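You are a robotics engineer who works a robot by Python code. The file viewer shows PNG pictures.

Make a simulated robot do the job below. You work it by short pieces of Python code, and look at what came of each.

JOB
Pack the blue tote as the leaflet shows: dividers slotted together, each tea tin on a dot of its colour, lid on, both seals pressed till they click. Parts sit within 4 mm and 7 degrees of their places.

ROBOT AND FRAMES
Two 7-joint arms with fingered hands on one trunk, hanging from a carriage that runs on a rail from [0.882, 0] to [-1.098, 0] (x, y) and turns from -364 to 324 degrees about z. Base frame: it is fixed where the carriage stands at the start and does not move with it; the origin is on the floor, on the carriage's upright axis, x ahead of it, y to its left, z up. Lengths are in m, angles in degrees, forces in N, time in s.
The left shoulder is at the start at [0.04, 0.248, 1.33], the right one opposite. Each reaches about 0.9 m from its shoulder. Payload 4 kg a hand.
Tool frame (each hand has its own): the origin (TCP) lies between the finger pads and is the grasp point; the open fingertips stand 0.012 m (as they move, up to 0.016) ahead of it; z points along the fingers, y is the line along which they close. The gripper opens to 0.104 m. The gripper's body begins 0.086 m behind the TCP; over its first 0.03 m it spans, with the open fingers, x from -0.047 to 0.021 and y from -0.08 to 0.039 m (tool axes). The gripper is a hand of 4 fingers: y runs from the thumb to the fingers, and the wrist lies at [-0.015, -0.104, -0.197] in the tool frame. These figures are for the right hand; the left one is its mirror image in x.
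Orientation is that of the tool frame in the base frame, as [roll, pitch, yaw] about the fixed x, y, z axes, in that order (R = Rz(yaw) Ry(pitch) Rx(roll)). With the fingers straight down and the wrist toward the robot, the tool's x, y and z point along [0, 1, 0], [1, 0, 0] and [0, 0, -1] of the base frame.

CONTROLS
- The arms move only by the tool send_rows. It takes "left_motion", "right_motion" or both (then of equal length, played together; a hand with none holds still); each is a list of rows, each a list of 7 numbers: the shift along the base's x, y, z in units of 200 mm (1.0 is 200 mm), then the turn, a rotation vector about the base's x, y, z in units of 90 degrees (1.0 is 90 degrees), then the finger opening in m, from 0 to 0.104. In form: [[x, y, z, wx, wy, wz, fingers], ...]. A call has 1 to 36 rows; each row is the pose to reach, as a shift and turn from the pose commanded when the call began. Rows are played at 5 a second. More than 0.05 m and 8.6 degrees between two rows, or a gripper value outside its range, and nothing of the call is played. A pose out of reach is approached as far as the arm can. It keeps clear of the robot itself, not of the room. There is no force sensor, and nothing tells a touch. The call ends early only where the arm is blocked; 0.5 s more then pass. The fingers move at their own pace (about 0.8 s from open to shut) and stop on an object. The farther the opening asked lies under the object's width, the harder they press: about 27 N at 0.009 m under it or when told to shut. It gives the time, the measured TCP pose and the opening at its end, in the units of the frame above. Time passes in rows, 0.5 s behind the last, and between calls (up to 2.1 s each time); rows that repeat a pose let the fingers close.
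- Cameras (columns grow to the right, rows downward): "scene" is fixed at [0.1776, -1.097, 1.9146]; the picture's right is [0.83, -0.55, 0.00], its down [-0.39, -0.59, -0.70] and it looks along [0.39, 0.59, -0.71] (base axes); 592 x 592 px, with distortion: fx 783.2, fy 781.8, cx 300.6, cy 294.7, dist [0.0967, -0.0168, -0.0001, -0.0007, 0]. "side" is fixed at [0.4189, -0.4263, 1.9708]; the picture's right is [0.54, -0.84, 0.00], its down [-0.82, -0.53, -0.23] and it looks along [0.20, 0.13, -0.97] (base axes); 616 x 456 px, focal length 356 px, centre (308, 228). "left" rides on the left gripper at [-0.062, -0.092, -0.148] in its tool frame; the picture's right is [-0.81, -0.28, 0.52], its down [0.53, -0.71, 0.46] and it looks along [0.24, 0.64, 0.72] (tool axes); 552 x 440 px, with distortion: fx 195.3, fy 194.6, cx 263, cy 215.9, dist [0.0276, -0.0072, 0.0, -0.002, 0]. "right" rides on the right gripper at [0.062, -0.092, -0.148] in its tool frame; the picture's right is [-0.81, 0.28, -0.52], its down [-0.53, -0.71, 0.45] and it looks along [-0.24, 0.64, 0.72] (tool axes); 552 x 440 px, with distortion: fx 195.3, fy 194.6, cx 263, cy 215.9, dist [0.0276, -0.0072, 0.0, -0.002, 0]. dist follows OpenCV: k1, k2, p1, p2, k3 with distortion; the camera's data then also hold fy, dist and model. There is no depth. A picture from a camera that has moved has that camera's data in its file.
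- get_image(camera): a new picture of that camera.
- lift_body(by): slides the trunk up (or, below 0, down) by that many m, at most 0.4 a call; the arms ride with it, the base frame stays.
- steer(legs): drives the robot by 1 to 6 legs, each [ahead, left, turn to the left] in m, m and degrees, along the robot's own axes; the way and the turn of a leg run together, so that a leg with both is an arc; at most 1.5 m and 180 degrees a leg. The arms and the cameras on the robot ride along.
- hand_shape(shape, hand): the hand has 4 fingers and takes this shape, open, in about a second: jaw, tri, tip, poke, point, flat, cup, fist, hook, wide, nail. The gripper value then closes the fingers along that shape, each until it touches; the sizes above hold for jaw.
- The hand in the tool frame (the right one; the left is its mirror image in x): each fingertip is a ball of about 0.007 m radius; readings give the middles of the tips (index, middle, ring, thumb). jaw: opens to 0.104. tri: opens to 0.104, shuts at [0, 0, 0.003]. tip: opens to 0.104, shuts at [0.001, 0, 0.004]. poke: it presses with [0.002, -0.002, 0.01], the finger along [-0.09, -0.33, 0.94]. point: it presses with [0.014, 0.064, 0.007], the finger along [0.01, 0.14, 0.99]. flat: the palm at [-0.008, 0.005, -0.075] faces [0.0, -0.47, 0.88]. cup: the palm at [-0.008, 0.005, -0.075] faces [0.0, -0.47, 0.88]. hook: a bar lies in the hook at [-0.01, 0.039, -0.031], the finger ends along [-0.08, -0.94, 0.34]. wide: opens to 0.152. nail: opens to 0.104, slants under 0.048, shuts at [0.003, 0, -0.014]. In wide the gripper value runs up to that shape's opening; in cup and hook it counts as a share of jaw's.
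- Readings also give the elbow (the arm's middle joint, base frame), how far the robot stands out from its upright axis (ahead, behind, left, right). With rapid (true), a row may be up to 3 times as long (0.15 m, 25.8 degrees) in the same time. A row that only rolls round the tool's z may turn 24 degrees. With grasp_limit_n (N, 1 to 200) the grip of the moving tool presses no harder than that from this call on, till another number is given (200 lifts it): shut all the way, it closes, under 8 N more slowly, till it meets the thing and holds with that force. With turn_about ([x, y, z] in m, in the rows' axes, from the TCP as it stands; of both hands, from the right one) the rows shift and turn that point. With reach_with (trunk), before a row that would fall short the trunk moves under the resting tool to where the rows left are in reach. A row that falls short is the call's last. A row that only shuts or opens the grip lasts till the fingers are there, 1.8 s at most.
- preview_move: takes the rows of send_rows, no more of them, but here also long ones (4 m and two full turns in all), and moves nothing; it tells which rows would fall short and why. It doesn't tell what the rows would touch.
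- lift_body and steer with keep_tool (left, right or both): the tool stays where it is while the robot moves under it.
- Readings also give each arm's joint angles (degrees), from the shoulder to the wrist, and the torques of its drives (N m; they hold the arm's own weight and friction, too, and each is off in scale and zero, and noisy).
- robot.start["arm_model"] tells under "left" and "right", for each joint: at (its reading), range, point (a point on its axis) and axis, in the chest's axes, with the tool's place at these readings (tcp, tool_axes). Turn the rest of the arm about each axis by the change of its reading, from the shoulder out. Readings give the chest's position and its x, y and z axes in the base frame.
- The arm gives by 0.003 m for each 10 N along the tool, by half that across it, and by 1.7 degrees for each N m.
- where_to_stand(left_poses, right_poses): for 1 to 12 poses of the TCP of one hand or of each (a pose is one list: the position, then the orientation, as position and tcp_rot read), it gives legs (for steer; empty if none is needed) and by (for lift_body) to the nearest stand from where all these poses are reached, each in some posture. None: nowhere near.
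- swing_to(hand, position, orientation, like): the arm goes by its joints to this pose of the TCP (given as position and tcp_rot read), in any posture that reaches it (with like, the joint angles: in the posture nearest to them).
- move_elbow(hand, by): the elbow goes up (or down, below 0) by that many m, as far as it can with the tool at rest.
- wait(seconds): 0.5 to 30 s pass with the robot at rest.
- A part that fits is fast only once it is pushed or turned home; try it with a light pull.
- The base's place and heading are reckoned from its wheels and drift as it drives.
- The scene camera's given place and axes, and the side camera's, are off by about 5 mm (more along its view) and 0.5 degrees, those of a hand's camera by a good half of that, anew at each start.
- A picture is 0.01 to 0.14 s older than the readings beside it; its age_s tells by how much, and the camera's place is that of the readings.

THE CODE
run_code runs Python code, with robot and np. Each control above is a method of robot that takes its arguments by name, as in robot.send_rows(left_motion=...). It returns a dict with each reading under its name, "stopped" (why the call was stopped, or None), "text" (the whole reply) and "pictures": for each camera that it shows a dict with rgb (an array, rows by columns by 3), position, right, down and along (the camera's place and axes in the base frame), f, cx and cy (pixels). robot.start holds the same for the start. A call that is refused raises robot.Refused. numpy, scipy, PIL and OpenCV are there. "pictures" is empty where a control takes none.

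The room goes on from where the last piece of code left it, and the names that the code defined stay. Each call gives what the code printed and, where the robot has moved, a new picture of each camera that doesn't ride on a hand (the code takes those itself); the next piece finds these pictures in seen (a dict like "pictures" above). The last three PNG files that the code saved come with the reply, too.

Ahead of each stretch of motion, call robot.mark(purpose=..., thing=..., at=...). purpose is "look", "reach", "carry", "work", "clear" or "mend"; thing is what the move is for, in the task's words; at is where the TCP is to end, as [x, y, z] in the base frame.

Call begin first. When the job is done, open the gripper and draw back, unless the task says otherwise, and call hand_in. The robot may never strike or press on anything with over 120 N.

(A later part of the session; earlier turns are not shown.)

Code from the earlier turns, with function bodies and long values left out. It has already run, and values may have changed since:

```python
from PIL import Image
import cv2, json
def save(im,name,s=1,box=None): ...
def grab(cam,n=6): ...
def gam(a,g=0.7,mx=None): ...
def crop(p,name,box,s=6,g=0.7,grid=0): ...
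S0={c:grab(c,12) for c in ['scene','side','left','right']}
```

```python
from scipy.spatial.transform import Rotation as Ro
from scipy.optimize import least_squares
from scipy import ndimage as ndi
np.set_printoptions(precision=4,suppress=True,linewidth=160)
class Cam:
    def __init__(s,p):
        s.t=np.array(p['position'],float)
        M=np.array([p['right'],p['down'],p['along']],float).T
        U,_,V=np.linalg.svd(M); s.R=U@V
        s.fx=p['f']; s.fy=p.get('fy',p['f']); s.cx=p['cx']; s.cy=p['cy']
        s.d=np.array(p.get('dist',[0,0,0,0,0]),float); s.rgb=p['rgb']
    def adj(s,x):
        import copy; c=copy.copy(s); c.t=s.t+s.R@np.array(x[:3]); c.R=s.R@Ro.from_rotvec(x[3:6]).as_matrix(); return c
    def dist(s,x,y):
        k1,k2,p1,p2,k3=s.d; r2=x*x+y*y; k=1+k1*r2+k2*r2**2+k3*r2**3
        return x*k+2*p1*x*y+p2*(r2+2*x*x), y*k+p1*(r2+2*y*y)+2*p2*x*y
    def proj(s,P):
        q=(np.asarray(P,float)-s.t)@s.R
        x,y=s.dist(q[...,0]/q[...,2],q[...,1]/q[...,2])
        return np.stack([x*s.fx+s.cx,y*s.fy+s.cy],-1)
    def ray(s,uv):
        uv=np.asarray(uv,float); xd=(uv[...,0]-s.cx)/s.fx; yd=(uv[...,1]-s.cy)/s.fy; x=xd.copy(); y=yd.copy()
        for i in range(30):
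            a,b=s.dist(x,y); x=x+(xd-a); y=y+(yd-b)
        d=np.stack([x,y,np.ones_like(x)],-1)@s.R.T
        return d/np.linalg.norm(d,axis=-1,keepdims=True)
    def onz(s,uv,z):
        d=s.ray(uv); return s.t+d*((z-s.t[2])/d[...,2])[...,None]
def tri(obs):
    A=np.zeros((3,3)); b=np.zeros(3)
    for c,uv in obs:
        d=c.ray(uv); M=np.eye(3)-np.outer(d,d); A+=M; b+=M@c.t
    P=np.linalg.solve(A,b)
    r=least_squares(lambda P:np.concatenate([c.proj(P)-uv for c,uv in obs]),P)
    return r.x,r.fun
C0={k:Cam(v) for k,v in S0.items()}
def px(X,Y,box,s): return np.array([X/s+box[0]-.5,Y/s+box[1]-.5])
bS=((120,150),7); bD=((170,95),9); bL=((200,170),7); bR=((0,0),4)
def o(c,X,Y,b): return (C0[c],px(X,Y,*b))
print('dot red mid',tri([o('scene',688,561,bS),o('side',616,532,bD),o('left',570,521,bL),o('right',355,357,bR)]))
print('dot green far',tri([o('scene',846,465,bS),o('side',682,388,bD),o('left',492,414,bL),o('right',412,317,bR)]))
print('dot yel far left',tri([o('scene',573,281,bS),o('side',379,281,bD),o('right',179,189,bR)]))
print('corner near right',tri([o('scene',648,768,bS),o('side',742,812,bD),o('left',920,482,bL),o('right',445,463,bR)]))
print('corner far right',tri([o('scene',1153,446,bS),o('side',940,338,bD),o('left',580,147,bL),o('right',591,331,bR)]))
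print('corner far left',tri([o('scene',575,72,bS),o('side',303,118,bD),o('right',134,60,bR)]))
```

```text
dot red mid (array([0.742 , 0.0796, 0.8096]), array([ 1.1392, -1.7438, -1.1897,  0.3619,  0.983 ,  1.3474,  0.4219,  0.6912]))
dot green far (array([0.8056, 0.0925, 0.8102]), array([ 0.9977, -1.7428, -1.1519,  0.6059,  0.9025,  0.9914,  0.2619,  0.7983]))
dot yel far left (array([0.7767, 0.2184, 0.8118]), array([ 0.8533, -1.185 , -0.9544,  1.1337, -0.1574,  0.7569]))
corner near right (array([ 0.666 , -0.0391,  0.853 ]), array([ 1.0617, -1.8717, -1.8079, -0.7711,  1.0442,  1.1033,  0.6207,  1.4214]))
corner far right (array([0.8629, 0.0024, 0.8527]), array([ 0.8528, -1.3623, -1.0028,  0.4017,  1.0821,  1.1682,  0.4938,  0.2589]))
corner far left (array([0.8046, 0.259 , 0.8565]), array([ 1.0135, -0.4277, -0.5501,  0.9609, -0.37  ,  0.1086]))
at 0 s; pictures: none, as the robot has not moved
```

```python
sA=((120,150),7); sB=((235,250),6); sC=((345,340),6); sD=((120,250),4)
dA=((170,95),9); dB=((200,135),5)
lA=((200,170),7); lB=((315,5),4); rA=((0,0),4)
F={}
def f(name,**kw):
    F[name]={c:px(v[0],v[1],*v[2]) for c,v in kw.items()}
# dots: row 0 = near, col 0 = left(+y)
f('d20',scene=(573,281,sA),side=(379,281,dA),right=(179,189,rA))
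f('d21',scene=(707,371,sA),side=(530,334,dA),right=(300,256,rA))
f('d22',scene=(846,465,sA),side=(682,388,dA),left=(492,414,lA),right=(412,317,rA))
f('d23',side=(835,443,dA),left=(609,309,lA))
f('d10',scene=(416,370,sA),right=(99,223,rA))
f('d11',scene=(549,464,sA),side=(463,477,dA),right=(232,293,rA),left=(443,632,lA))
f('d12',scene=(688,561,sA),side=(616,532,dA),left=(570,521,lA),right=(355,357,rA))
f('d13',side=(769,587,dA),left=(699,409,lA))
f('tNR',scene=(648,768,sA),side=(742,812,dA),left=(920,482,lA),right=(445,463,rA))
f('tFR',scene=(1153,446,sA),side=(940,338,dA),left=(580,147,lA),right=(591,331,rA))
f('tFL',scene=(575,72,sA),side=(303,118,dA),right=(134,60,rA))
f('tNL',scene=(66,350,sA),left=(272,1030,lA))
f('tNRb',scene=(654,895,sA),side=(750,853,dA),left=(962,538,lA),right=(447,527,rA))
f('eR1',scene=(1060,609,sA),side=(958,535,dA),left=(751,180,lA),right=(599,403,rA))
f('eR2',scene=(910,716,sA),side=(890,675,dA),left=(859,274,lA),right=(562,446,rA))
f('eL1',scene=(332,119,sA),side=(146,238,dA))
f('eL2',scene=(186,202,sA),side=(80,372,dA),left=(140,902,lA))
f('lidNL',scene=(349,311,sB),side=(541,297,dB),left=(281,681,lB),right=(762,601,rA))
f('lidFL',scene=(856,68,sB),side=(702,57,dB),left=(88,517,lB),right=(878,489,rA))
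f('lidNR',scene=(861,873,sB),side=(886,511,dB),left=(835,336,lB),right=(1048,793,rA))
f('lidFR',scene=(745,38,sC),side=(1046,252,dB),left=(473,239,lB),right=(1110,664,rA))
f('lidNRb',scene=(859,925,sB),left=(815,380,lB))
f('holeL',side=(598,172,dB),left=(149,626,lB),right=(799,542,rA))
f('holeR',scene=(511,266,sC),side=(984,401,dB),right=(1087,749,rA))
f('bNL',scene=(158,425,sD),side=(274,598,dB),left=(673,1191,lB),right=(432,827,rA))
f('bFL',scene=(799,56,sB),side=(657,39,dB),left=(46,569,lB),right=(835,481,rA))
f('bFR',scene=(1127,437,sC),side=(1240,380,dB))
f('Y0',scene=(100,87,sD),side=(105,380,dB),right=(172,505,rA))
f('G0',scene=(368,161,sD),side=(326,371,dB),left=(294,907,lB),right=(535,577,rA))
f('R0',side=(220,491,dB),left=(460,1140,lB),right=(365,660,rA))
f('Y1',scene=(299,404,sD),side=(398,601,dB),right=(631,799,rA))
f('Y2',scene=(598,498,sD),side=(626,592,dB),right=(880,820,rA))
f('G1',scene=(438,580,sD),side=(558,699,dB),right=(822,910,rA))
f('R1',scene=(694,619,sD),side=(728,658,dB),right=(973,883,rA))
f('R2',scene=(531,707,sD),side=(662,765,dB),right=(927,974,rA))
f('R3',scene=(798,748,sD),side=(833,724,dB))
f('Y3',scene=(631,844,sD),side=(767,833,dB))
f('G2',scene=(911,888,sD),side=(939,792,dB))
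f('G3',scene=(740,991,sD),side=(875,903,dB))
f('s0',scene=(121,558,sC),side=(899,625,dB),right=(1073,882,rA))
f('s1',scene=(255,840,sC),side=(1003,732,dB))
f('LA_l',scene=(86,327,sB),side=(445,367,dB),left=(343,779,lB),right=(679,618,rA))
f('LB_l',scene=(195,277,sB),side=(476,319,dB),left=(287,731,lB),right=(711,588,rA))
f('LA_r',scene=(560,885,sB),side=(783,577,dB))
f('LB_r',scene=(675,821,sB),side=(816,524,dB),left=(869,390,lB))
f('LA_s0',scene=(190,452,sB),side=(524,417,dB),left=(480,707,lB),right=(760,672,rA))
f('LA_s1',scene=(306,587,sB),side=(608,469,dB),left=(635,621,lB),right=(845,727,rA))
f('LA_s2',scene=(428,733,sB),side=(696,524,dB),left=(805,524,lB))
f('LB_s0',scene=(301,400,sB),side=(556,367,dB),left=(411,659,lB),right=(789,641,rA))
f('LB_s1',scene=(419,532,sB),side=(642,419,dB),left=(555,574,lB),right=(869,695,rA))
f('LB_s2',scene=(543,675,sB),side=(729,471,dB),left=(709,483,lB))
f('SA_f',scene=(876,140,sC),side=(1125,298,dB),left=(584,139,lB))
f('SB_f',scene=(973,227,sC),side=(1179,329,dB),left=(655,89,lB))
f('SC_f',scene=(1076,320,sC),side=(1233,362,dB),left=(727,39,lB))
f('SA_n',scene=(354,433,sC),side=(968,551,dB))
f('SB_n',scene=(447,532,sC),side=(1022,583,dB))
f('SC_n',scene=(543,638,sC),side=(1077,616,dB))
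f('SA_fb',left=(573,213,lB),scene=(865,215,sC))
cams=['scene','side','left','right']
sig={'scene':[.005,.005,.008]+[np.radians(.4)]*3,'side':[.005,.005,.008]+[np.radians(.4)]*3,'left':[.003]*3+[np.radians(.25)]*3,'right':[.003]*3+[np.radians(.25)]*3}
names=list(F)
P_init=np.array([tri([(C0[c],uv) for c,uv in F[n].items()])[0] for n in names])
def res(x):
    cs={c:C0[c].adj(x[6*i:6*i+6]) for i,c in enumerate(cams)}
    P=x[24:].reshape(-1,3); r=[x[6*i:6*i+6]/sig[c] for i,c in enumerate(cams)]
    for j,n in enumerate(names):
        for c,uv in F[n].items(): r.append((cs[c].proj(P[j])-uv)/.3)
    return np.concatenate(r)
r=least_squares(res,np.r_[np.zeros(24),P_init.ravel()],loss='soft_l1',f_scale=2,x_scale=.001)
X=r.x; C1={c:C0[c].adj(X[6*i:6*i+6]) for i,c in enumerate(cams)}
for i,c in enumerate(cams): print(c,X[6*i:6*i+3]*1000,np.degrees(X[6*i+3:6*i+6]))
PT=dict(zip(names,X[24:].reshape(-1,3)))
for n in names: print(n,PT[n],np.round([np.linalg.norm(C1[c].proj(PT[n])-uv) for c,uv in F[n].items()],1))
```

```text
scene [-1.8235  0.0515  1.4356] [ 0.1541  0.2833 -0.0505]
side [-4.1307 -4.5691 -1.1569] [-0.0266  0.0479  0.0133]
left [-0.2124  0.2697  0.1981] [-0.176  -0.0771  0.284 ]
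right [2.2856 1.587  0.8301] [ 0.0895 -0.0011 -0.1202]
d20 [0.787  0.2282 0.8032] [0. 0. 0.]
d21 [0.8007 0.1638 0.8028] [0. 0. 0.]
d22 [0.8138 0.0983 0.8036] [0.2 0.1 0.1 0.2]
d23 [0.827  0.0333 0.8044] [0.1 0. ]
d10 [0.7231 0.216  0.8019] [0. 0.]
d11 [0.7361 0.1506 0.8023] [0.  0.2 0.1 0.2]
d12 [0.7492 0.085  0.8031] [0.1 0.  0.2 0.2]
d13 [0.7617 0.0197 0.8054] [0.1 0.1]
tNR [ 0.6705 -0.0367  0.8492] [0.5 0.7 0.4 0.6]
tFR [0.8705 0.0064 0.848 ] [0.1 0.3 0.4 0.4]
tFL [0.8149 0.2693 0.8485] [0.7 0.4 0.4]
tNL [0.6176 0.236  0.8421] [0.1 0.1]
tNRb [ 0.6692 -0.0362  0.7995] [0.2 0.5 0.2 0.2]
eR1 [ 0.8058 -0.0437  0.8491] [0.3 0.3 0.2 0.6]
eR2 [ 0.7468 -0.0562  0.8465] [0.2 0.8 0.4 0.1]
eL1 [0.7375 0.2898 0.8495] [0.2 0.3]
eL2 [0.6795 0.2789 0.8465] [0.1 0.3 0.2]
lidNL [ 0.75   -0.2094  0.8296] [0.8 0.3 0.4 0.2]
lidFL [ 0.9565 -0.2088  0.8316] [0.4 0.2 0.5 0.1]
lidNR [ 0.7504 -0.4791  0.8312] [0.3 1.2 0.4 1.4]
lidFR [ 0.9581 -0.4806  0.8306] [0.3 0.7 0.1 0.1]
lidNRb [ 0.7514 -0.4805  0.8068] [0.1 0.1]
holeL [ 0.8532 -0.1899  0.8105] [0.  0.1 0.1]
holeR [ 0.8538 -0.4981  0.8097] [0.1 0.1 0.1]
bNL [ 0.4832 -0.1705  0.8047] [0.3 0.4 0.1 0.3]
bFL [ 0.9634 -0.1705  0.8054] [0.1 0.1 0.1 0.1]
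bFR [ 0.9644 -0.6387  0.8039] [0.1 0.1]
Y0 [ 0.5395 -0.0079  0.8619] [0.3 0.1 0.3]
G0 [ 0.6207 -0.127   0.8653] [0.4 0.2 0.3 0.3]
R0 [ 0.5173 -0.1151  0.8655] [0.5 0.1 0.1]
Y1 [ 0.5201 -0.2504  0.8734] [0.1 0.1 0.1]
Y2 [ 0.6009 -0.3666  0.8726] [0.2 0.4 0.6]
G1 [ 0.5226 -0.3664  0.8718] [0.3 0.2 0.5]
R1 [ 0.6008 -0.4407  0.8701] [0.4 0.5 0.8]
R2 [ 0.523  -0.4402  0.8688] [0.3 0.7 0.6]
R3 [ 0.6006 -0.517   0.8722] [0.1 0.3]
Y3 [ 0.5225 -0.5168  0.8705] [0.2 0.3]
G2 [ 0.6007 -0.5925  0.8717] [0.  0.1]
G3 [ 0.5223 -0.5927  0.871 ] [0.1 0.3]
s0 [ 0.6878 -0.5254  0.8244] [0.1 0.2 0.1]
s1 [ 0.6638 -0.6157  0.8244] [0.  0.1]
LA_l [ 0.669  -0.186   0.8498] [0.6 0.2 0.5 1.1]
LB_l [ 0.7083 -0.1855  0.8496] [0.1 0.4 0.3 0.9]
LA_r [ 0.6688 -0.4449  0.8461] [0.  0.1]
LB_r [ 0.7089 -0.4448  0.8467] [0.1 0.4 0.3]
LA_s0 [ 0.668  -0.248   0.8491] [0.3 0.1 0.1 0.6]
LA_s1 [ 0.6681 -0.3134  0.8487] [0.2 0.1 0.2 0.8]
LA_s2 [ 0.668  -0.3797  0.8479] [0.3 0.1 0.3]
LB_s0 [ 0.7083 -0.2479  0.8489] [0.2 0.2 0.1 0.7]
LB_s1 [ 0.7081 -0.3142  0.8495] [0.2 0.1 0.1 0.6]
LB_s2 [ 0.7082 -0.3802  0.8482] [0.3 0.4 0.1]
SA_f [ 0.9519 -0.5399  0.847 ] [0.6 0.3 0.6]
SB_f [ 0.9519 -0.5795  0.8472] [0.4 0.4 0.3]
SC_f [ 0.9522 -0.6195  0.8465] [0.2 0.4 0.2]
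SA_n [ 0.7529 -0.5418  0.8518] [0.5 2.7]
SB_n [ 0.7535 -0.581   0.8512] [0.5 2.7]
SC_n [ 0.7538 -0.6204  0.8498] [0.5 2.5]
SA_fb [ 0.9548 -0.5403  0.8073] [1.6 0.7]
at 0 s; pictures: none, as the robot has not moved
```

```python
AM=robot.start['arm_model']
def fk(side,q,full=False):
    m=AM[side]; T=np.eye(4); pts=[]
    for i in range(7):
        a=np.array(m['axis'][i]); a/=np.linalg.norm(a); p=np.array(m['point'][i])
        pts.append(T[:3,:3]@p+T[:3,3])
        Rr=Ro.from_rotvec(a*np.radians(q[i]-m['at'][i])).as_matrix()
        A=np.eye(4); A[:3,:3]=Rr; A[:3,3]=p-Rr@p; T=T@A
    Rt=np.array(m['tool_axes']).T
    P=T[:3,:3]@np.array(m['tcp'])+T[:3,3]; Rm=T[:3,:3]@Rt
    return (P,Rm,np.array(pts)) if full else (P,Rm)
def RZ(d): return Ro.from_euler('z',d,degrees=True).as_matrix()
def Rrpy(r): return Ro.from_euler('xyz',r,degrees=True).as_matrix()
def Rdown(yaw): return Rrpy([180,0,yaw])
def ik(side,P,Rm,q0,stand):
    cx,hd,cz=stand; Rc=RZ(hd); Pc=Rc.T@(np.array(P)-[cx,0,cz]); Rl=Rc.T@Rm
    rg=np.array(AM[side]['range']); mid=rg.mean(1); hw=(rg[:,1]-rg[:,0])/2
    def r(q):
        p,Rr=fk(side,q); return np.r_[(p-Pc)*1000,Ro.from_matrix(Rl.T@Rr).as_rotvec()*300,((q-mid)/hw)**3*.3,(q-q0)*.002]
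    s=least_squares(r,np.clip(q0,rg[:,0]+1,rg[:,1]-1),bounds=(rg[:,0],rg[:,1]),max_nfev=60)
    return s.x,np.linalg.norm(s.fun[:6]),np.min(np.minimum(s.x-rg[:,0],rg[:,1]-s.x))
poses={'LA':([.668,-.314,.84],90),'Lput':([.775,.124,.84],101.6),'SA':([.853,-.54,.84],180),'SC':([.853,-.62,.84],180),'SCup':([.853,-.62,.93],180),'Sput':([.729,.183,.84],191.6),'Sputup':([.729,.183,.92],191.6),
'G3':([.522,-.593,.86],135),'Y1':([.52,-.25,.86],135),'Y0':([.54,-.008,.86],135),'d20':([.787,.228,.94],146.6),'d00':([.658,.202,.94],146.6),'lid':([.853,-.344,.84],90),'seal':([.664,-.616,.82],101.6),'pinL':([.71,.27,.92],101.6)}
qs=np.array(AM['right']['at'])
for stand in [(.2,0,1.33),(.3,0,1.33),(.3,0,1.43),(.35,15,1.33),(.3,-15,1.33),(.4,0,1.4)]:
    print(stand)
    for n,(P,y) in poses.items():
        q,e,m=ik('right',P,Rdown(y),qs,stand)
        print('  ',n,np.round(q),round(e,1),round(m))
```

```text
(0.2, 0, 1.33)
   LA [ 12.  61. -46. 109.  19. -47.  57.] 0.0 35
   Lput [-66. 147.  40. 118.  34. -30. 109.] 279.5 0
   SA [-66. 139.   0.  69.  18.  47.  40.] 180.0 0
   SC [-66. 134.   0.  64.  14.  49.  39.] 202.7 0
   SCup [-66. 136.   0.  56.  14.  60.  43.] 157.5 0
   Sput [-66. 147.  42. 116. -29.  10. 102.] 304.1 0
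   Sputup [-66. 147.  47. 114. -38.  14. 114.] 259.1 0
   G3 [-12.  95. -43.  81.  -7.  38.  63.] 0.0 52
   Y1 [  1.  79. -50. 127.  35. -25.  18.] 0.0 17
   Y0 [ 18.  36. -66. 120.  14. -59.  29.] 0.0 24
   d20 [-66. 147.  50. 115.  54. -14.  56.] 286.7 0
   d00 [-66. 147.  49. 125.  42. -19.  70.] 232.9 0
   lid [-66. 147.  11.  92.  11. -13. 135.] 100.6 0
   seal [ 41.  75. -84.  64. -33.  21. 112.] 0.0 60
   pinL [-66. 147.  52. 125.  42. -36. 106.] 330.6 0
(0.3, 0, 1.33)
   LA [ -1.  74. -48. 123.   4. -46.  77.] 0.0 21
   Lput [-66. 147.  40. 126.  30. -35. 114.] 258.7 0
   SA [-66. 133.   0.  73.  13.  49.  38.] 124.2 0
   SC [ 55.  42. -39.  10. -92.  86.  47.] 72.2 8
   SCup [-66. 130.   0.  58.   9.  64.  41.] 98.9 0
   Sput [-66. 147.  41. 123. -46.   7. 120.] 278.5 0
   Sputup [-66. 147.  47. 122. -54.  11. 131.] 231.5 0
   G3 [ -3. 103. -69.  90.  20.  39.  35.] 0.0 44
   Y1 [ -7.  89. -60. 136. -11. -22.  59.] 0.0 8
   Y0 [-15.  29. -51. 130.  -2. -62.  14.] 0.0 14
   d20 [-66. 147.  50. 123.  44. -18.  68.] 259.3 0
   d00 [-66. 147.  49. 133.  34. -24.  80.] 222.6 0
   lid [ 13.  45. -30.  92.  29. -49.  30.] 0.0 52
   seal [  4.  88. -57.  80.  -3.  15.  82.] 0.0 59
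   pinL [-66. 147.  53. 132.  40. -40. 111.] 319.7 0
(0.3, 0, 1.43)
   LA [ -2.  60. -52. 105.  -6. -38.  77.] 0.0 39
   Lput [-66. 147.  33. 125.  21. -31. 121.] 325.7 0
   SA [-66. 129.   0.  80.  13.  38.  34.] 193.9 0
   SC [ 48.  39. -45.  10. -83.  75.  44.] 107.9 8
   SCup [ 55.  41. -40.  10. -91.  85.  47.] 75.4 8
   Sput [-66. 147.  34. 123. -16.   3.  85.] 345.4 0
   Sputup [-66. 147.  39. 123. -43.   6. 115.] 291.3 0
   G3 [ -4.  85. -66.  73.  11.  39.  38.] 0.0 62
   Y1 [-13.  72. -56. 118. -11. -17.  50.] 0.0 26
   Y0 [-11.  30. -56. 113.  -6. -46.  21.] 0.0 31
   d20 [-66. 147.  43. 123.  26. -15.  83.] 315.2 0
   d00 [-66. 147.  41. 133.  17. -20.  92.] 280.7 0
   lid [ 14.  37. -33.  74.  25. -36.  26.] 0.0 60
   seal [ 12.  70. -66.  59.  -0.  20.  73.] 0.0 57
   pinL [-66. 147.  45. 132.  32. -36. 116.] 371.9 0
(0.35, 15, 1.33)
   LA [ -7.  93. -68. 133. -26. -53. 123.] 0.0 11
   Lput [-66. 147.  34. 128.  31. -44. 127.] 190.3 0
   SA [ 26.  70. -54.  40. -47.  78.  53.] 0.0 37
   SC [ 35.  59. -30.  10. -79.  91.  40.] 24.3 8
   SCup [ 42.  68. -54.  19. -59.  97.  47.] 0.0 17
   Sput [-66. 147.  34. 123.  63.  -2.  18.] 197.5 0
   Sputup [-66. 147.  41. 123.  92.  -7.  -7.] 143.9 0
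   G3 [-16. 103. -95.  89.  60.  61.   2.] 0.0 44
   Y1 [  24.   96. -118.  140.  -62.  -39.  105.] 0.0 4
   Y0 [-18.  43. -61. 137. -23. -63.  45.] 0.0 7
   d20 [-66. 147.  45. 123.  37. -25.  84.] 168.6 0
   d00 [-66. 147.  45. 136.  29. -33.  95.] 162.6 0
   lid [ -1.  84. -46. 111.  11. -35.  88.] 0.0 33
   seal [  97.  125. -145.   86.  -26.   21.   88.] 0.0 2
   pinL [-66. 147.  50. 132.  44. -48. 120.] 254.0 0
(0.3, -15, 1.33)
   LA [ -1.  44. -33. 114.  16. -54.  32.] 0.0 30
   Lput [-66. 147.  44. 130.  28. -30. 106.] 330.2 0
   SA [-66. 147.   8.  76.  11.  44.  42.] 177.6 0
   SC [-66. 147.   3.  71.  15.  48.  37.] 198.7 0
   SCup [-66. 147.   6.  63.  11.  58.  42.] 150.2 0
   Sput [-66. 147.  46. 128. -46.  10. 112.] 355.5 0
   Sputup [-66. 147.  52. 128. 130. -13. -59.] 313.0 0
   G3 [ -3.  85. -37.  85. -41.  43.  81.] 0.0 59
   Y1 [  8.  73. -60. 131.  38. -30.   3.] 0.0 13
   Y0 [ 12.  30. -73. 124.   8. -62.  20.] 0.0 20
   d20 [-66. 147.  55. 128.  47. -14.  57.] 343.3 0
   d00 [-66. 147.  53. 137.  37. -19.  68.] 289.0 0
   lid [-66. 147.  21. 102.  16. -17. 118.] 122.4 0
   seal [ 20.  64. -44.  71. 102. -33. -48.] 0.0 62
   pinL [-66. 147.  56. 137.  37. -35. 105.] 386.6 0
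(0.4, 0, 1.4)
   LA [-12.  73. -56. 120. -23. -44.  97.] 0.0 24
   Lput [ 14.   2. -68.  83. -19. -67.  63.] 0.0 25
   SA [-66. 121.   0.  82.   4.  41.  34.] 124.3 0
   SC [ 45.  45. -53.  10. -72.  83.  40.] 45.8 8
   SCup [ 52.  47. -44.  10. -85.  94.  43.] 13.6 8
   Sput [-66. 147.  35. 131.  75.  -2.  -4.] 312.7 0
   Sputup [-66. 147.  40. 131.  91.  -5. -16.] 259.4 0
   G3 [-13.  95. -75.  82.  35.  45.  14.] 0.0 52
   Y1 [-17.  81. -69. 128. -51. -27.  86.] 0.0 16
   Y0 [-16.  37. -68. 123. -23. -51.  36.] 0.0 21
   d20 [-66. 147.  45. 131.  25. -20.  86.] 283.8 0
   d00 [-66. 147.  42. 141.  18. -26.  94.] 266.2 0
   lid [  3.  56. -40.  98.  15. -37.  53.] 0.0 46
   seal [ -8.  84. -60.  76.  43.  22.  35.] 0.0 58
   pinL [-66. 147.  47. 139.  33. -40. 119.] 356.3 0
at 0 s; pictures: none, as the robot has not moved
```

```python
def rod(a,t):
    K=np.array([[0,-a[2],a[1]],[a[2],0,-a[0]],[-a[1],a[0],0]]); return np.eye(3)+np.sin(t)*K+(1-np.cos(t))*K@K
AX={s:np.array(AM[s]['axis'])/np.linalg.norm(AM[s]['axis'],axis=1)[:,None] for s in AM}
def fkj(side,q):
    m=AM[side]; Rr=np.eye(3); t=np.zeros(3); pts=[]; axs=[]
    for i in range(7):
        a=AX[side][i]; p=np.array(m['point'][i]); pts.append(Rr@p+t); axs.append(Rr@a)
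        A=rod(a,np.radians(q[i]-m['at'][i])); t=t+Rr@(p-A@p); Rr=Rr@A
    P=Rr@np.array(m['tcp'])+t; Rm=Rr@np.array(m['tool_axes']).T
    pts=np.array(pts); axs=np.array(axs)
    J=np.vstack([np.cross(axs,P-pts).T,axs.T*.3])
    return P,Rm,J,pts
def ik(side,P,Rm,q0,stand,it=60):
    cx,hd,cz=stand; Rc=RZ(hd); Pc=Rc.T@(np.array(P)-[cx,0,cz]); Rl=Rc.T@Rm
    rg=np.array(AM[side]['range']); mid=rg.mean(1); hw=(rg[:,1]-rg[:,0])/2; q=np.array(q0,float)
    for k in range(it):
        p,Rr,J,pts=fkj(side,q); e=np.r_[Pc-p,Ro.from_matrix(Rl@Rr.T).as_rotvec()*.3]
        Ji=J.T@np.linalg.inv(J@J.T+np.eye(6)*(1e-5+.02*e@e))
        dq=np.degrees(Ji@e)+(np.eye(7)-Ji@J)@(-((q-mid)/hw)**3*8)*(k<it-8)
        dq*=min(1,15/max(abs(dq).max(),1e-9)); q=np.clip(q+dq,rg[:,0],rg[:,1])
    return q,np.linalg.norm(e)*1000,np.min(np.minimum(q-rg[:,0],rg[:,1]-q))
qn=np.array([10,50,-50,90,0,-40,50.])
out=[]
for x in [.3,.35,.4,.45]:
  for hd in [0,10,20,30]:
    for z in [1.28,1.36,1.44]:
        rs=[ik('right',P,Rdown(y),qn,(x,hd,z),35) for n,(P,y) in poses.items()]
        out.append((x,hd,z,round(max(r[1] for r in rs),1),round(min(r[2] for r in rs)),list(poses)[int(np.argmin([r[2]-r[1] for r in rs]))]))
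for o_ in out: print(o_)
pl=[list(P)+[180,0,y] for n,(P,y) in poses.items() if n not in('SA','Lput','Y1')]
w=robot.where_to_stand(right_poses=pl); print(w['text'])
```

```text
(0.3, 0, 1.28, np.float64(71.9), 0, 'SC')
(0.3, 0, 1.36, np.float64(93.7), 1, 'SC')
(0.3, 0, 1.44, np.float64(119.6), 0, 'SC')
(0.3, 10, 1.28, np.float64(52.2), 0, 'SC')
(0.3, 10, 1.36, np.float64(74.4), 0, 'SC')
(0.3, 10, 1.44, np.float64(103.7), 0, 'SC')
(0.3, 20, 1.28, np.float64(180.0), 0, 'seal')
(0.3, 20, 1.36, np.float64(173.6), 0, 'seal')
(0.3, 20, 1.44, np.float64(94.0), 0, 'SC')
(0.3, 30, 1.28, np.float64(181.3), 0, 'seal')
(0.3, 30, 1.36, np.float64(178.7), 0, 'seal')
(0.3, 30, 1.44, np.float64(198.2), 0, 'seal')
(0.35, 0, 1.28, np.float64(43.8), 0, 'Y1')
(0.35, 0, 1.36, np.float64(67.8), 0, 'SC')
(0.35, 0, 1.44, np.float64(92.2), 0, 'SC')
(0.35, 10, 1.28, np.float64(136.2), 0, 'SCup')
(0.35, 10, 1.36, np.float64(157.8), 0, 'seal')
(0.35, 10, 1.44, np.float64(80.6), 1, 'SC')
(0.35, 20, 1.28, np.float64(153.7), 0, 'seal')
(0.35, 20, 1.36, np.float64(147.5), 0, 'seal')
(0.35, 20, 1.44, np.float64(76.0), 0, 'SC')
(0.35, 30, 1.28, np.float64(159.9), 0, 'seal')
(0.35, 30, 1.36, np.float64(158.3), 0, 'seal')
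(0.35, 30, 1.44, np.float64(175.6), 0, 'seal')
(0.4, 0, 1.28, np.float64(62.5), 0, 'Y1')
(0.4, 0, 1.36, np.float64(39.7), 0, 'SC')
(0.4, 0, 1.44, np.float64(73.9), 1, 'SC')
(0.4, 10, 1.28, np.float64(136.0), 0, 'seal')
(0.4, 10, 1.36, np.float64(130.2), 0, 'seal')
(0.4, 10, 1.44, np.float64(58.7), 5, 'SC')
(0.4, 20, 1.28, np.float64(131.5), 0, 'seal')
(0.4, 20, 1.36, np.float64(126.9), 0, 'seal')
(0.4, 20, 1.44, np.float64(146.2), 0, 'seal')
(0.4, 30, 1.28, np.float64(141.9), 0, 'seal')
(0.4, 30, 1.36, np.float64(141.4), 0, 'seal')
(0.4, 30, 1.44, np.float64(158.3), 0, 'seal')
(0.45, 0, 1.28, np.float64(57.4), 0, 'Y1')
(0.45, 0, 1.36, np.float64(124.0), 0, 'seal')
(0.45, 0, 1.44, np.float64(50.6), 0, 'SC')
(0.45, 10, 1.28, np.float64(113.9), 0, 'seal')
(0.45, 10, 1.36, np.float64(108.5), 0, 'seal')
(0.45, 10, 1.44, np.float64(37.0), 0, 'G3')
(0.45, 20, 1.28, np.float64(112.6), 0, 'seal')
(0.45, 20, 1.36, np.float64(110.6), 0, 'seal')
(0.45, 20, 1.44, np.float64(128.7), 0, 'seal')
(0.45, 30, 1.28, np.float64(126.6), 0, 'seal')
(0.45, 30, 1.36, np.float64(127.5), 0, 'seal')
(0.45, 30, 1.44, np.float64(145.8), 0, 'seal')
legs: [[0.8248, 0.0002, 0.0], [0.0, 0.0, -15.0]]
by: 0.0
at 0 s; pictures: scene, side
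```

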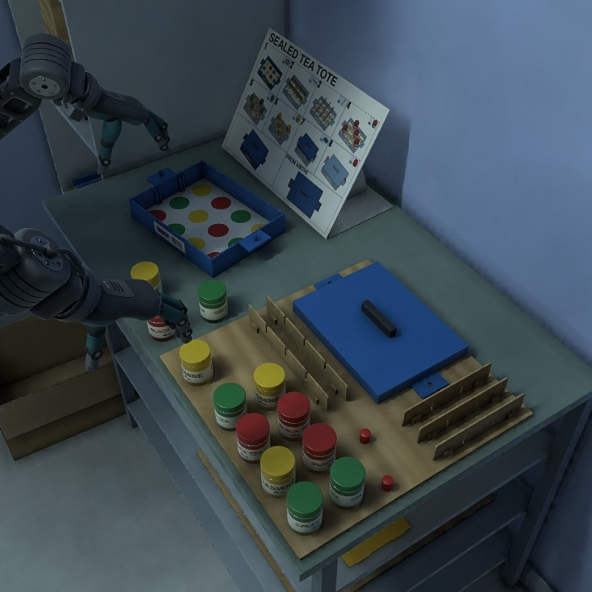

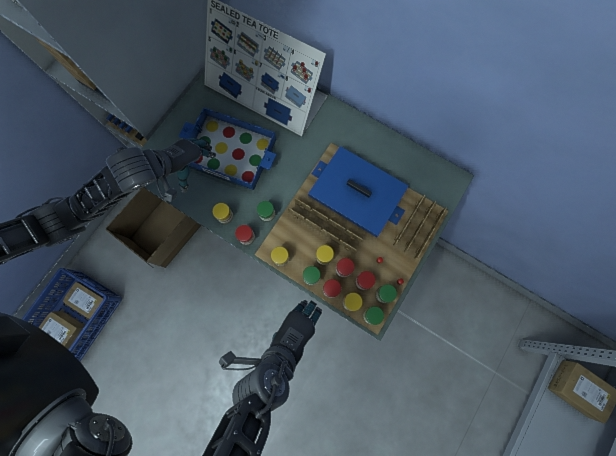

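```python
def Rtilt(yaw,about_y=0,about_x=0): return Rdown(yaw)@Ro.from_euler('y',about_y,degrees=True).as_matrix()@Ro.from_euler('x',about_x,degrees=True).as_matrix()
print(Rtilt(180,-20)[:,2])
seeds=[qn,np.array([20,10,-60,80,-10,-60,60.]),np.array([20,70,-60,60,-20,40,60.]),np.array([-10,80,-60,110,0,-20,70.])]
def ikm(side,P,Rm,stand,seeds=seeds):
    best=None
    for s_ in seeds:
        r=ik(side,P,Rm,s_,stand,30)
        sc=r[2]-r[1]*5
        if best is None or sc>best[0]: best=(sc,r)
        if r[1]<.5 and r[2]>15: break
    return best[1]
PS={'LA':([.668,-.314,.94],Rdown(90)),'Lput':([.775,.124,.84],Rdown(101.6)),'Lputup':([.71,.11,.92],Rdown(101.6)),
'SC':([.853,-.62,.84],Rtilt(180,-20)),'Sput':([.729,.183,.84],Rtilt(191.6,-20)),'Sputup':([.729,.183,.92],Rtilt(191.6,-20)),
'G3':([.522,-.593,.86],Rdown(135)),'Y1':([.52,-.25,.95],Rdown(135)),'R0':([.517,-.115,.95],Rdown(135)),'Y0':([.54,-.008,.95],Rdown(135)),'d20':([.787,.228,.86],Rdown(146.6)),'d00':([.658,.202,.94],Rdown(146.6)),
'lid':([.853,-.344,.84],Rdown(90)),'seal':([.664,-.616,.82],Rdown(101.6)),'pinL':([.71,.27,.87],Rdown(101.6))}
print(list(PS))
for x in [.25,.3,.35,.4]:
  for hd in [0,15,30]:
    for z in [1.33,1.40]:
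        rs=[ikm('right',P,Rm,(x,hd,z)) for n,(P,Rm) in PS.items()]
        print(x,hd,z,[int(r[2]) if r[1]<1 else -int(r[1]) for r in rs])
```

```text
[ 0.342   0.     -0.9397]
['LA', 'Lput', 'Lputup', 'SC', 'Sput', 'Sputup', 'G3', 'Y1', 'R0', 'Y0', 'd20', 'd00', 'lid', 'seal', 'pinL']
0.25 0 1.33 [14, 19, 26, -72, 25, 29, 47, -13, -35, 6, 8, 24, 63, 25, -8]
0.25 0 1.4 [23, 15, 25, -98, 19, 26, 59, 8, 6, 15, -80, 23, 63, 49, -91]
0.25 15 1.33 [6, 34, 26, -54, 44, 47, 21, -73, -128, -15, 30, 39, 50, 23, 17]
0.25 15 1.4 [15, 31, 37, -78, 39, 45, 54, 4, 0, 8, 24, 37, 62, 23, 12]
0.25 30 1.33 [2, 39, 23, -44, 46, 36, 41, -69, -192, -97, 49, 28, 42, 47, 27]
0.25 30 1.4 [12, 44, 33, -73, 58, 45, 37, 4, -23, 2, 44, 36, 44, 38, 24]
0.3 0 1.33 [7, 22, 26, -46, 29, 31, 44, -76, -99, 1, 14, 25, 52, 59, 1]
0.3 0 1.4 [16, 19, 26, -73, 24, 29, 55, 4, 2, 11, 8, 25, 63, 64, -30]
0.3 15 1.33 [0, 34, 23, -30, 45, 42, 42, -113, -180, -53, 32, 34, 41, 48, 16]
0.3 15 1.4 [10, 32, 34, -58, 41, 46, 49, 1, -17, 5, 28, 37, 52, 47, 13]
0.3 30 1.33 [-23, 35, 19, -19, 40, 29, 35, -64, -200, -117, 49, 23, 35, 45, 24]
0.3 30 1.4 [8, 43, 29, -53, 51, 38, 34, 3, -30, 0, 45, 31, 39, 35, 23]
0.35 0 1.33 [0, 23, 25, -18, 31, 33, 41, -127, -155, -23, 17, 25, 42, 53, 2]
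0.35 0 1.4 [10, 21, 27, -42, 28, 31, 53, 1, -6, 7, 14, 25, 54, 55, 0]
0.35 15 1.33 [-52, 34, 21, 21, 45, 35, 44, -126, -197, -73, 33, 29, 33, 47, 15]
0.35 15 1.4 [6, 32, 32, -37, 42, 44, 46, 0, -27, 3, 30, 36, 44, 45, 12]
0.35 30 1.33 [-54, 32, 17, 21, 34, 24, 30, -61, -163, -108, 44, 20, 28, 42, 22]
0.35 30 1.4 [5, 42, 26, -35, 46, 33, 30, 4, -18, 1, 45, 28, 34, 33, 21]
0.4 0 1.33 [-53, 24, 24, 29, 33, 33, 39, -153, -184, -46, 19, 24, 34, 44, 3]
0.4 0 1.4 [6, 23, 27, -23, 30, 33, 52, -1, -21, 5, 17, 26, 45, 21, 1]
0.4 15 1.33 [-92, 33, 20, 41, 40, 29, 44, -109, -166, -71, 33, 26, 26, 47, 13]
0.4 15 1.4 [3, 32, 30, -11, 43, 38, 42, 1, -17, 3, 30, 34, 38, 43, 11]
0.4 30 1.33 [-64, 29, 14, 36, 30, 19, 26, -30, -106, -77, 39, 17, 22, 38, 18]
0.4 30 1.4 [4, 40, 24, -11, 42, 29, 26, 7, 0, 3, 44, 26, 27, 30, 18]
at 0 s; pictures: none, as the robot has not moved
```

```python
crop(S0['scene'],'a.png',(0,0,420,260),3,grid=20)
crop(S0['side'],'b.png',(0,0,340,300),4,grid=20)
crop(S0['left'],'c.png',(60,60,340,440),3,grid=20)
for uv in [(43,201),(300,580),(591,382),(222,146),(326,238),(394,206)]: print(uv,C1['scene'].onz(uv,.8))
print(tri([(C1['scene'],np.array((390,110))),(C1['side'],np.array((325,53))),(C1['left'],np.array((240,82))),(C1['right'],np.array((220,10)))]))
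print(C1['scene'].onz((269,28),1.07))
```

```text
(43, 201) [0.4729 0.3857 0.8   ]
(300, 580) [ 0.466  -0.6658  0.8   ]
(591, 382) [ 1.1026 -0.6455  0.8   ]
(222, 146) [0.9143 0.3572 0.8   ]
(326, 238) [ 0.9321 -0.0637  0.8   ]
(394, 206) [ 1.1225 -0.0582  0.8   ]
(array([ 1.0798, -0.0599,  1.0633]), array([-0.2536, -0.4538,  0.5082,  0.3334, -0.5673, -0.0941, -0.1645,  0.657 ]))
[1.0514 0.3459 1.07  ]
at 0 s; pictures: a.png, b.png, c.png
```

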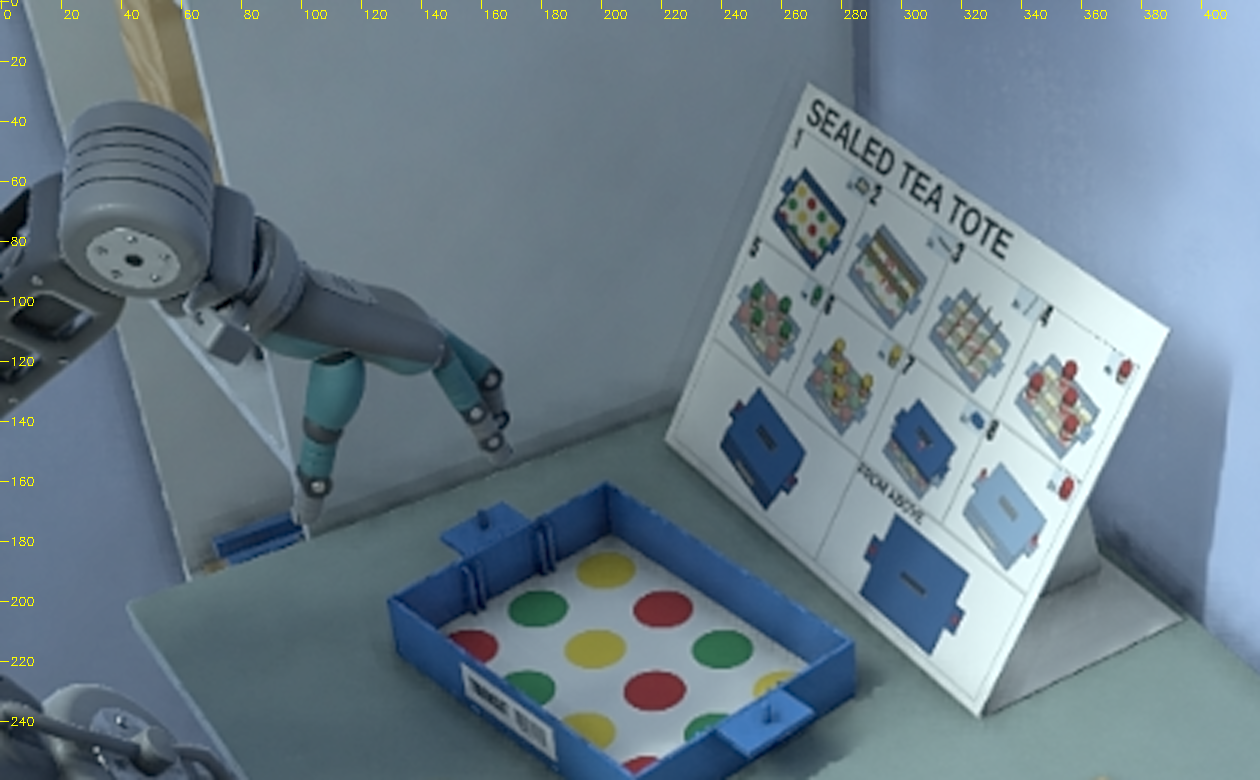

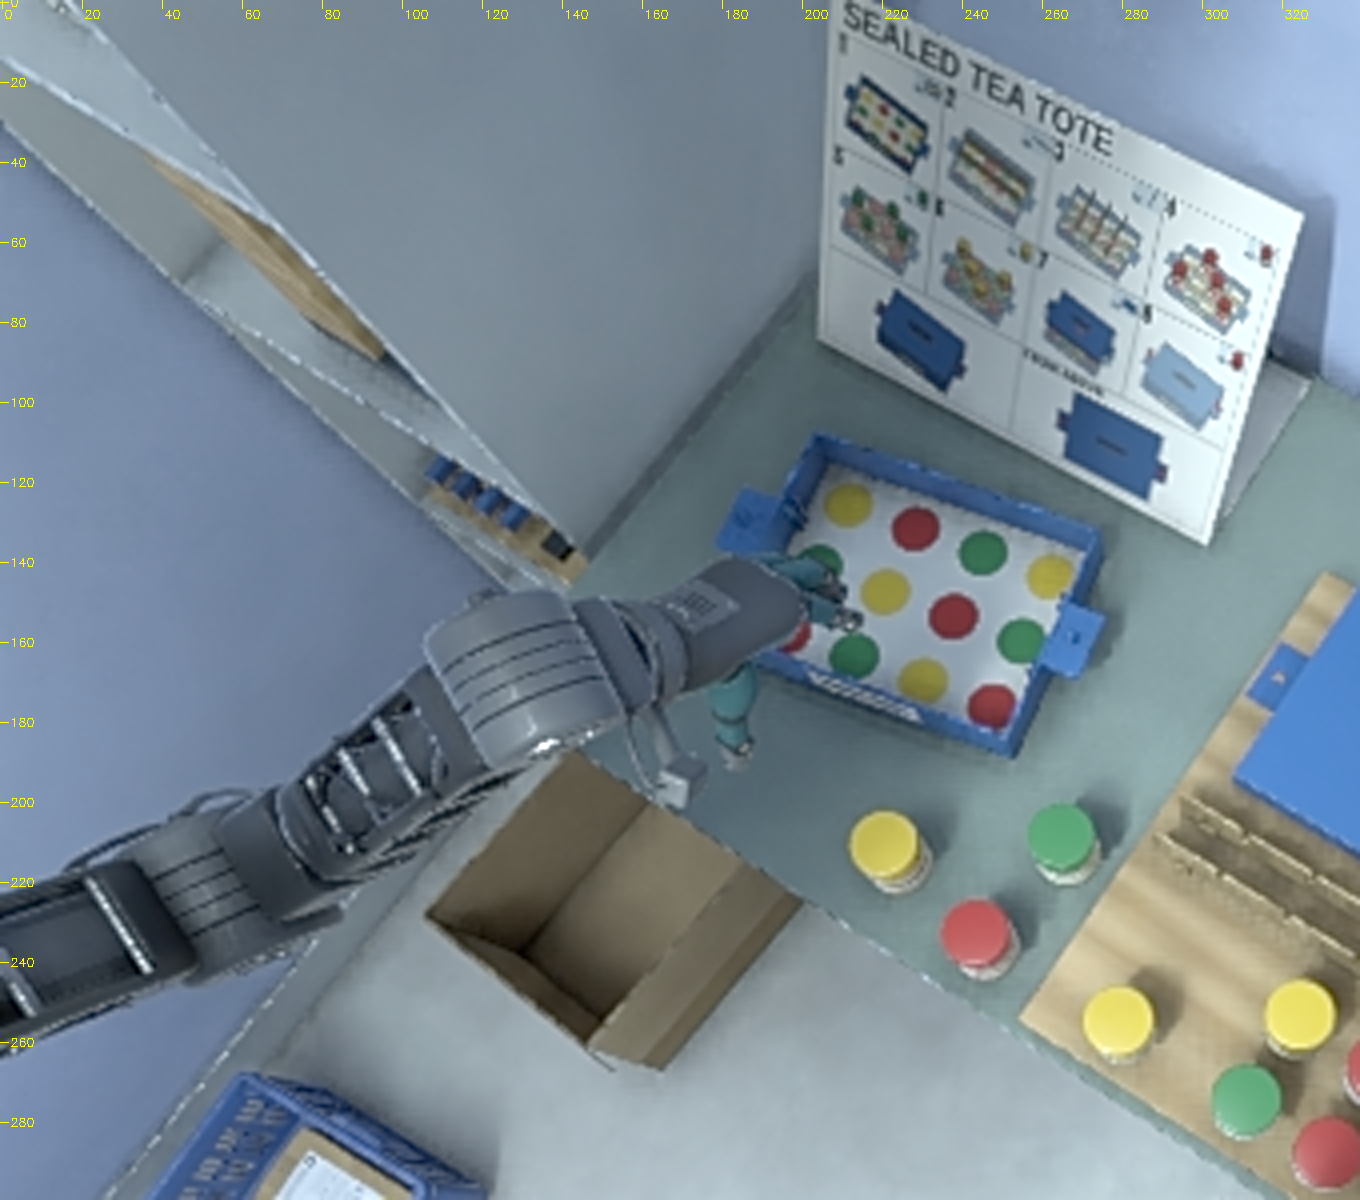

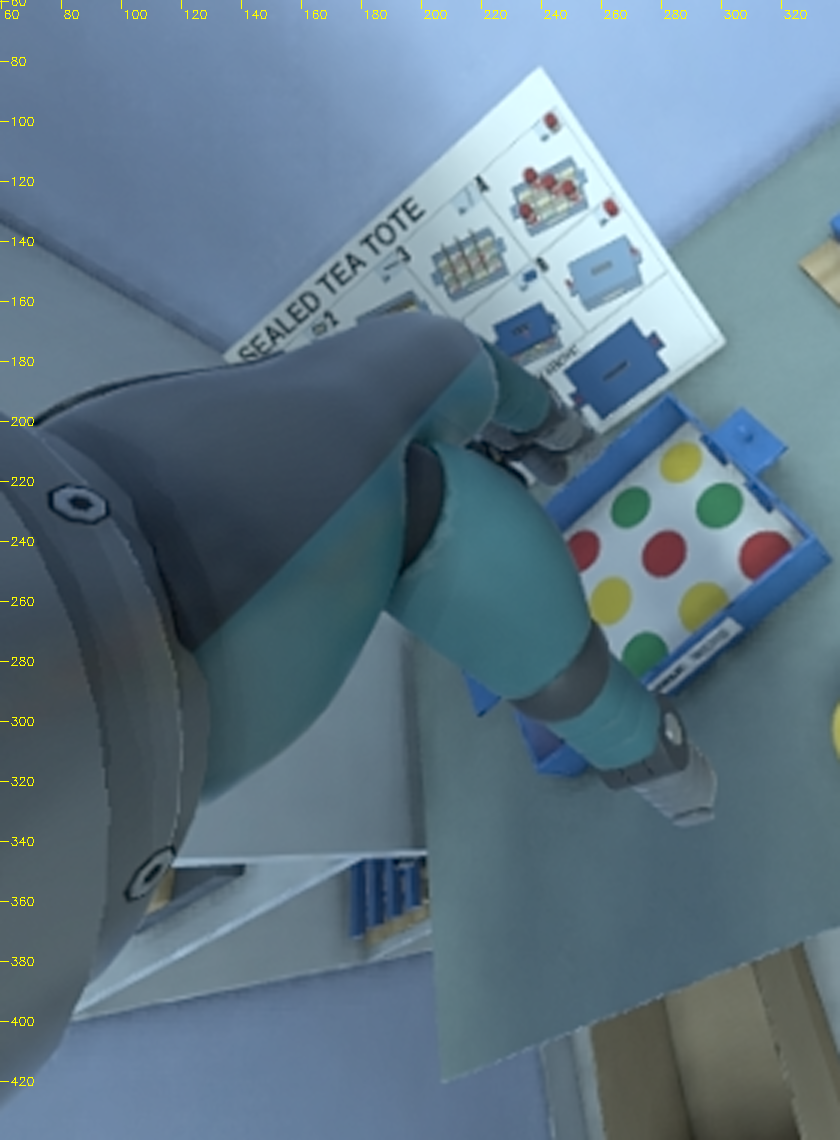

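```python
print(list(PS))
PS['SCup']=([.853,-.62,.92],Rtilt(180,-20)); PS['mid']=([.72,-.15,.95],Rtilt(186,-20))
for x in [.3,.33]:
  for hd in [15]:
    for z in [1.25,1.29,1.33,1.40,1.47,1.52]:
        rs=[ikm('right',P,Rm,(x,hd,z)) for n,(P,Rm) in PS.items()]
        print(x,hd,z,[int(r[2]) if r[1]<1 else -int(r[1]) for r in rs])
for n,(P,Rm) in PS.items():
    z=1.29 if n[0] in 'Sm' else 1.47
    q,e,m=ikm('right',P,Rm,(.33,15,z)); pts=fkj('right',q)[3]@RZ(15).T+[.33,0,z]
    print(n,np.round(q),round(e,1),'elbow',pts[3])
ql=np.array(AM['left']['at'])
for z in [1.29,1.33,1.47]:
    q,e,m=ik('left',[.57,.32,.95],Rdown(90),ql,(.33,15,z)); pts=fkj('left',q)[3]@RZ(15).T+[.33,0,z]
    print('left',z,np.round(q),e,m,pts[3])
print(tri([(C1['side'],np.array((95,90.))),(C1['scene'],np.array((75.,62)))]))
print(C1['side'].onz((148,139),.8),C1['scene'].onz((103,179),.8),C1['left'].onz((202,344),.8))
```

```text
['LA', 'Lput', 'Lputup', 'SC', 'Sput', 'Sputup', 'G3', 'Y1', 'R0', 'Y0', 'd20', 'd00', 'lid', 'seal', 'pinL']
0.3 15 1.25 [-106, 28, 12, 25, 42, 34, 29, -214, -431, -160, 34, 28, 31, 22, 18, 33, 5]
0.3 15 1.29 [-53, 33, 17, -14, 46, 38, 16, -204, -379, -110, 33, 30, 35, 42, 17, 33, 8]
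0.3 15 1.33 [0, 34, 23, -30, 45, 42, 42, -113, -180, -53, 32, 34, 41, 48, 16, 25, 12]
0.3 15 1.4 [10, 32, 34, -58, 41, 46, 49, 1, -17, 5, 28, 37, 52, 47, 13, -26, 21]
0.3 15 1.47 [22, 27, 34, -83, 35, 42, 43, 14, 11, 17, 21, 35, 67, 34, 7, -54, 32]
0.3 15 1.52 [31, 22, 32, -105, 24, 38, 24, 23, 21, 26, 7, 33, 61, 18, -70, -75, 37]
0.33 15 1.25 [-163, 25, 9, 39, 37, 30, 29, -210, -432, -184, 35, 25, 26, 17, 16, 41, 0]
0.33 15 1.29 [-97, 31, 15, 28, 42, 33, 36, -213, -428, -128, 34, 27, 30, 41, 16, 40, 3]
0.33 15 1.33 [-31, 34, 22, -10, 46, 37, 43, -125, -196, -67, 32, 31, 36, 47, 15, 39, 7]
0.33 15 1.4 [7, 32, 32, -42, 42, 46, 47, 1, -25, 4, 29, 36, 47, 46, 13, -1, 17]
0.33 15 1.47 [19, 28, 34, -77, 36, 43, 41, 13, 10, 16, 23, 35, 62, 28, 7, -41, 28]
0.33 15 1.52 [29, 23, 32, -100, 29, 39, 20, 23, 20, 25, 15, 33, 65, 27, -15, -64, 37]
LA [-22.  85. -50. 124. -25. -49. 119.] 0.0 elbow [ 0.5156 -0.5401  1.4159]
Lput [ 15.   5. -56.  70. -20. -56.  69.] 0.0 elbow [ 0.5296 -0.2087  1.1594]
Lputup [  6.  12. -56.  96. -22. -72.  65.] 0.0 elbow [ 0.4922 -0.2563  1.1506]
SC [ 21.  73. -50.  31. -33.  78.  30.] 0.0 elbow [ 0.5702 -0.5065  1.1868]
Sput [ 41.  24. -77. 101.  36. -48. -18.] 0.0 elbow [ 0.6593 -0.2794  1.0609]
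Sputup [ 46.  26. -74. 110.  41. -57. -15.] 0.0 elbow [ 0.6803 -0.2814  1.0843]
G3 [-25.  78. -74.  63.  50.  54.  11.] 0.0 elbow [ 0.4829 -0.539   1.381 ]
Y1 [-19.  88. -71. 130. -59. -38. 106.] 0.0 elbow [ 0.512  -0.5427  1.4267]
R0 [-15.  65. -69. 133. -33. -48.  71.] 0.0 elbow [ 0.4768 -0.5109  1.3115]
Y0 [-11.  44. -65. 128. -22. -57.  52.] 0.0 elbow [ 0.4529 -0.437   1.2194]
d20 [ 32.   1. -68.  54.  21. -34.  19.] 0.0 elbow [ 0.6041 -0.1581  1.202 ]
d00 [ 19.  12. -69.  94.   4. -57.  31.] 0.0 elbow [ 0.5542 -0.24    1.1677]
lid [ -3.  56. -37.  82.   6. -26.  69.] 0.0 elbow [ 0.5116 -0.4755  1.2712]
seal [-38.  51.   2.  53. -27.  28.  76.] 0.0 elbow [ 0.4009 -0.4995  1.2903]
pinL [ 25. -15. -69.  50. -20. -63.  82.] 0.0 elbow [ 0.5361 -0.0854  1.1965]
SCup [  6.  88. -41.  49. -24.  74.  35.] 0.0 elbow [ 0.5421 -0.5351  1.2602]
mid [ 28.  94. -62. 140.  72. -25. -40.] 0.0 elbow [ 0.5304 -0.5404  1.2947]
left 1.29 [-39.  48.   7. 144.  26. -67.  25.] 70.87288162558606 0.0 [0.1333 0.4557 1.1037]
left 1.33 [-39.  58.  -1. 144.  20. -58.  36.] 20.332371475957853 0.0 [0.1509 0.4926 1.1754]
left 1.47 [-18.  63. -38. 124.  -2. -42.  57.] 2.9837907483868757e-13 19.61890274094705 [0.2053 0.5133 1.3052]
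(array([0.6186, 0.4175, 1.08  ]), array([ 2.0408, -1.4867, -1.8072,  0.2133]))
[0.6218 0.3913 0.8   ] [0.6173 0.39   0.8   ] [0.6146 0.3928 0.8   ]
at 0 s; pictures: none, as the robot has not moved
```

```python
from scipy.spatial.transform import Slerp
CMD={s:(np.array(robot.start[s+'_position']),Rrpy(robot.start[s+'_tcp_rot'])) for s in ('left','right')}
CMD={'left':(np.array([.567,.013,1.10]),Rdown(90)),'right':(np.array([.376,-.4108,1.1344]),Rdown(90))}
GAP={'left':.104,'right':.104}
LAST=dict(robot.start)
def torows(side,poses):
    P0_,R0_=CMD[side]
    return [list(map(float,np.r_[(P-P0_)/.2,Ro.from_matrix(Rm@R0_.T).as_rotvec()/(np.pi/2),g])) for P,Rm,g in poses]
def seg(a,b,step=.04,astep=7.5,n=None,ease=True):
    (Pa,Ra,ga),(Pb,Rb,gb)=a,b; Pa=np.array(Pa,float); Pb=np.array(Pb,float)
    rv=Ro.from_matrix(Rb@Ra.T).as_rotvec()
    if n is None: n=int(max(1,np.ceil(np.linalg.norm(Pb-Pa)/step-1e-6),np.ceil(np.degrees(np.linalg.norm(rv))/astep-1e-6)))
    return [(Pa+(Pb-Pa)*t,Ro.from_rotvec(rv*t).as_matrix()@Ra,ga+(gb-ga)*t) for t in np.arange(1,n+1)/n]
def cur(side): return (CMD[side][0],CMD[side][1],GAP[side])
def brief(r,side='right'):
    print('t',r.get('time_s'),'stopped',r['stopped'],'|',side,r[side+'_position'],r[side+'_tcp_rot'],'gap',r[side+'_finger_gap'],'q',r[side+'_joint angles'],'chest',r['chest position'])
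def play(side,poses,**kw):
    global LAST
    r=robot.send_rows(**{side+'_motion':torows(side,poses)},**kw); LAST=r
    CMD[side]=(np.array(poses[-1][0],float),poses[-1][1]); GAP[side]=poses[-1][2]
    brief(r,side)
    e=np.array(r[side+'_position'])-CMD[side][0]; ea=np.degrees(Ro.from_matrix(Rrpy(r[side+'_tcp_rot'])@CMD[side][1].T).as_rotvec())
    print('   err mm',np.round(e*1000,1),'deg',np.round(ea,2))
    if r['stopped'] or np.linalg.norm(e)>.006: print(r['text'])
    return r
def prev(side,poses):
    r=robot.preview_move(**{side+'_motion':torows(side,poses)}); print(r['text']); return r
park=seg(cur('left'),([.302,.245,.96],Rdown(45),.104))
prev('left',park)
```

```text
every row is in reach
left fingertips at the last pose, as now bent (base frame): [[0.34, 0.201, 0.958], [0.352, 0.212, 0.957], [0.365, 0.223, 0.961], [0.261, 0.288, 0.959]]
at 0 s; pictures: scene, side
```

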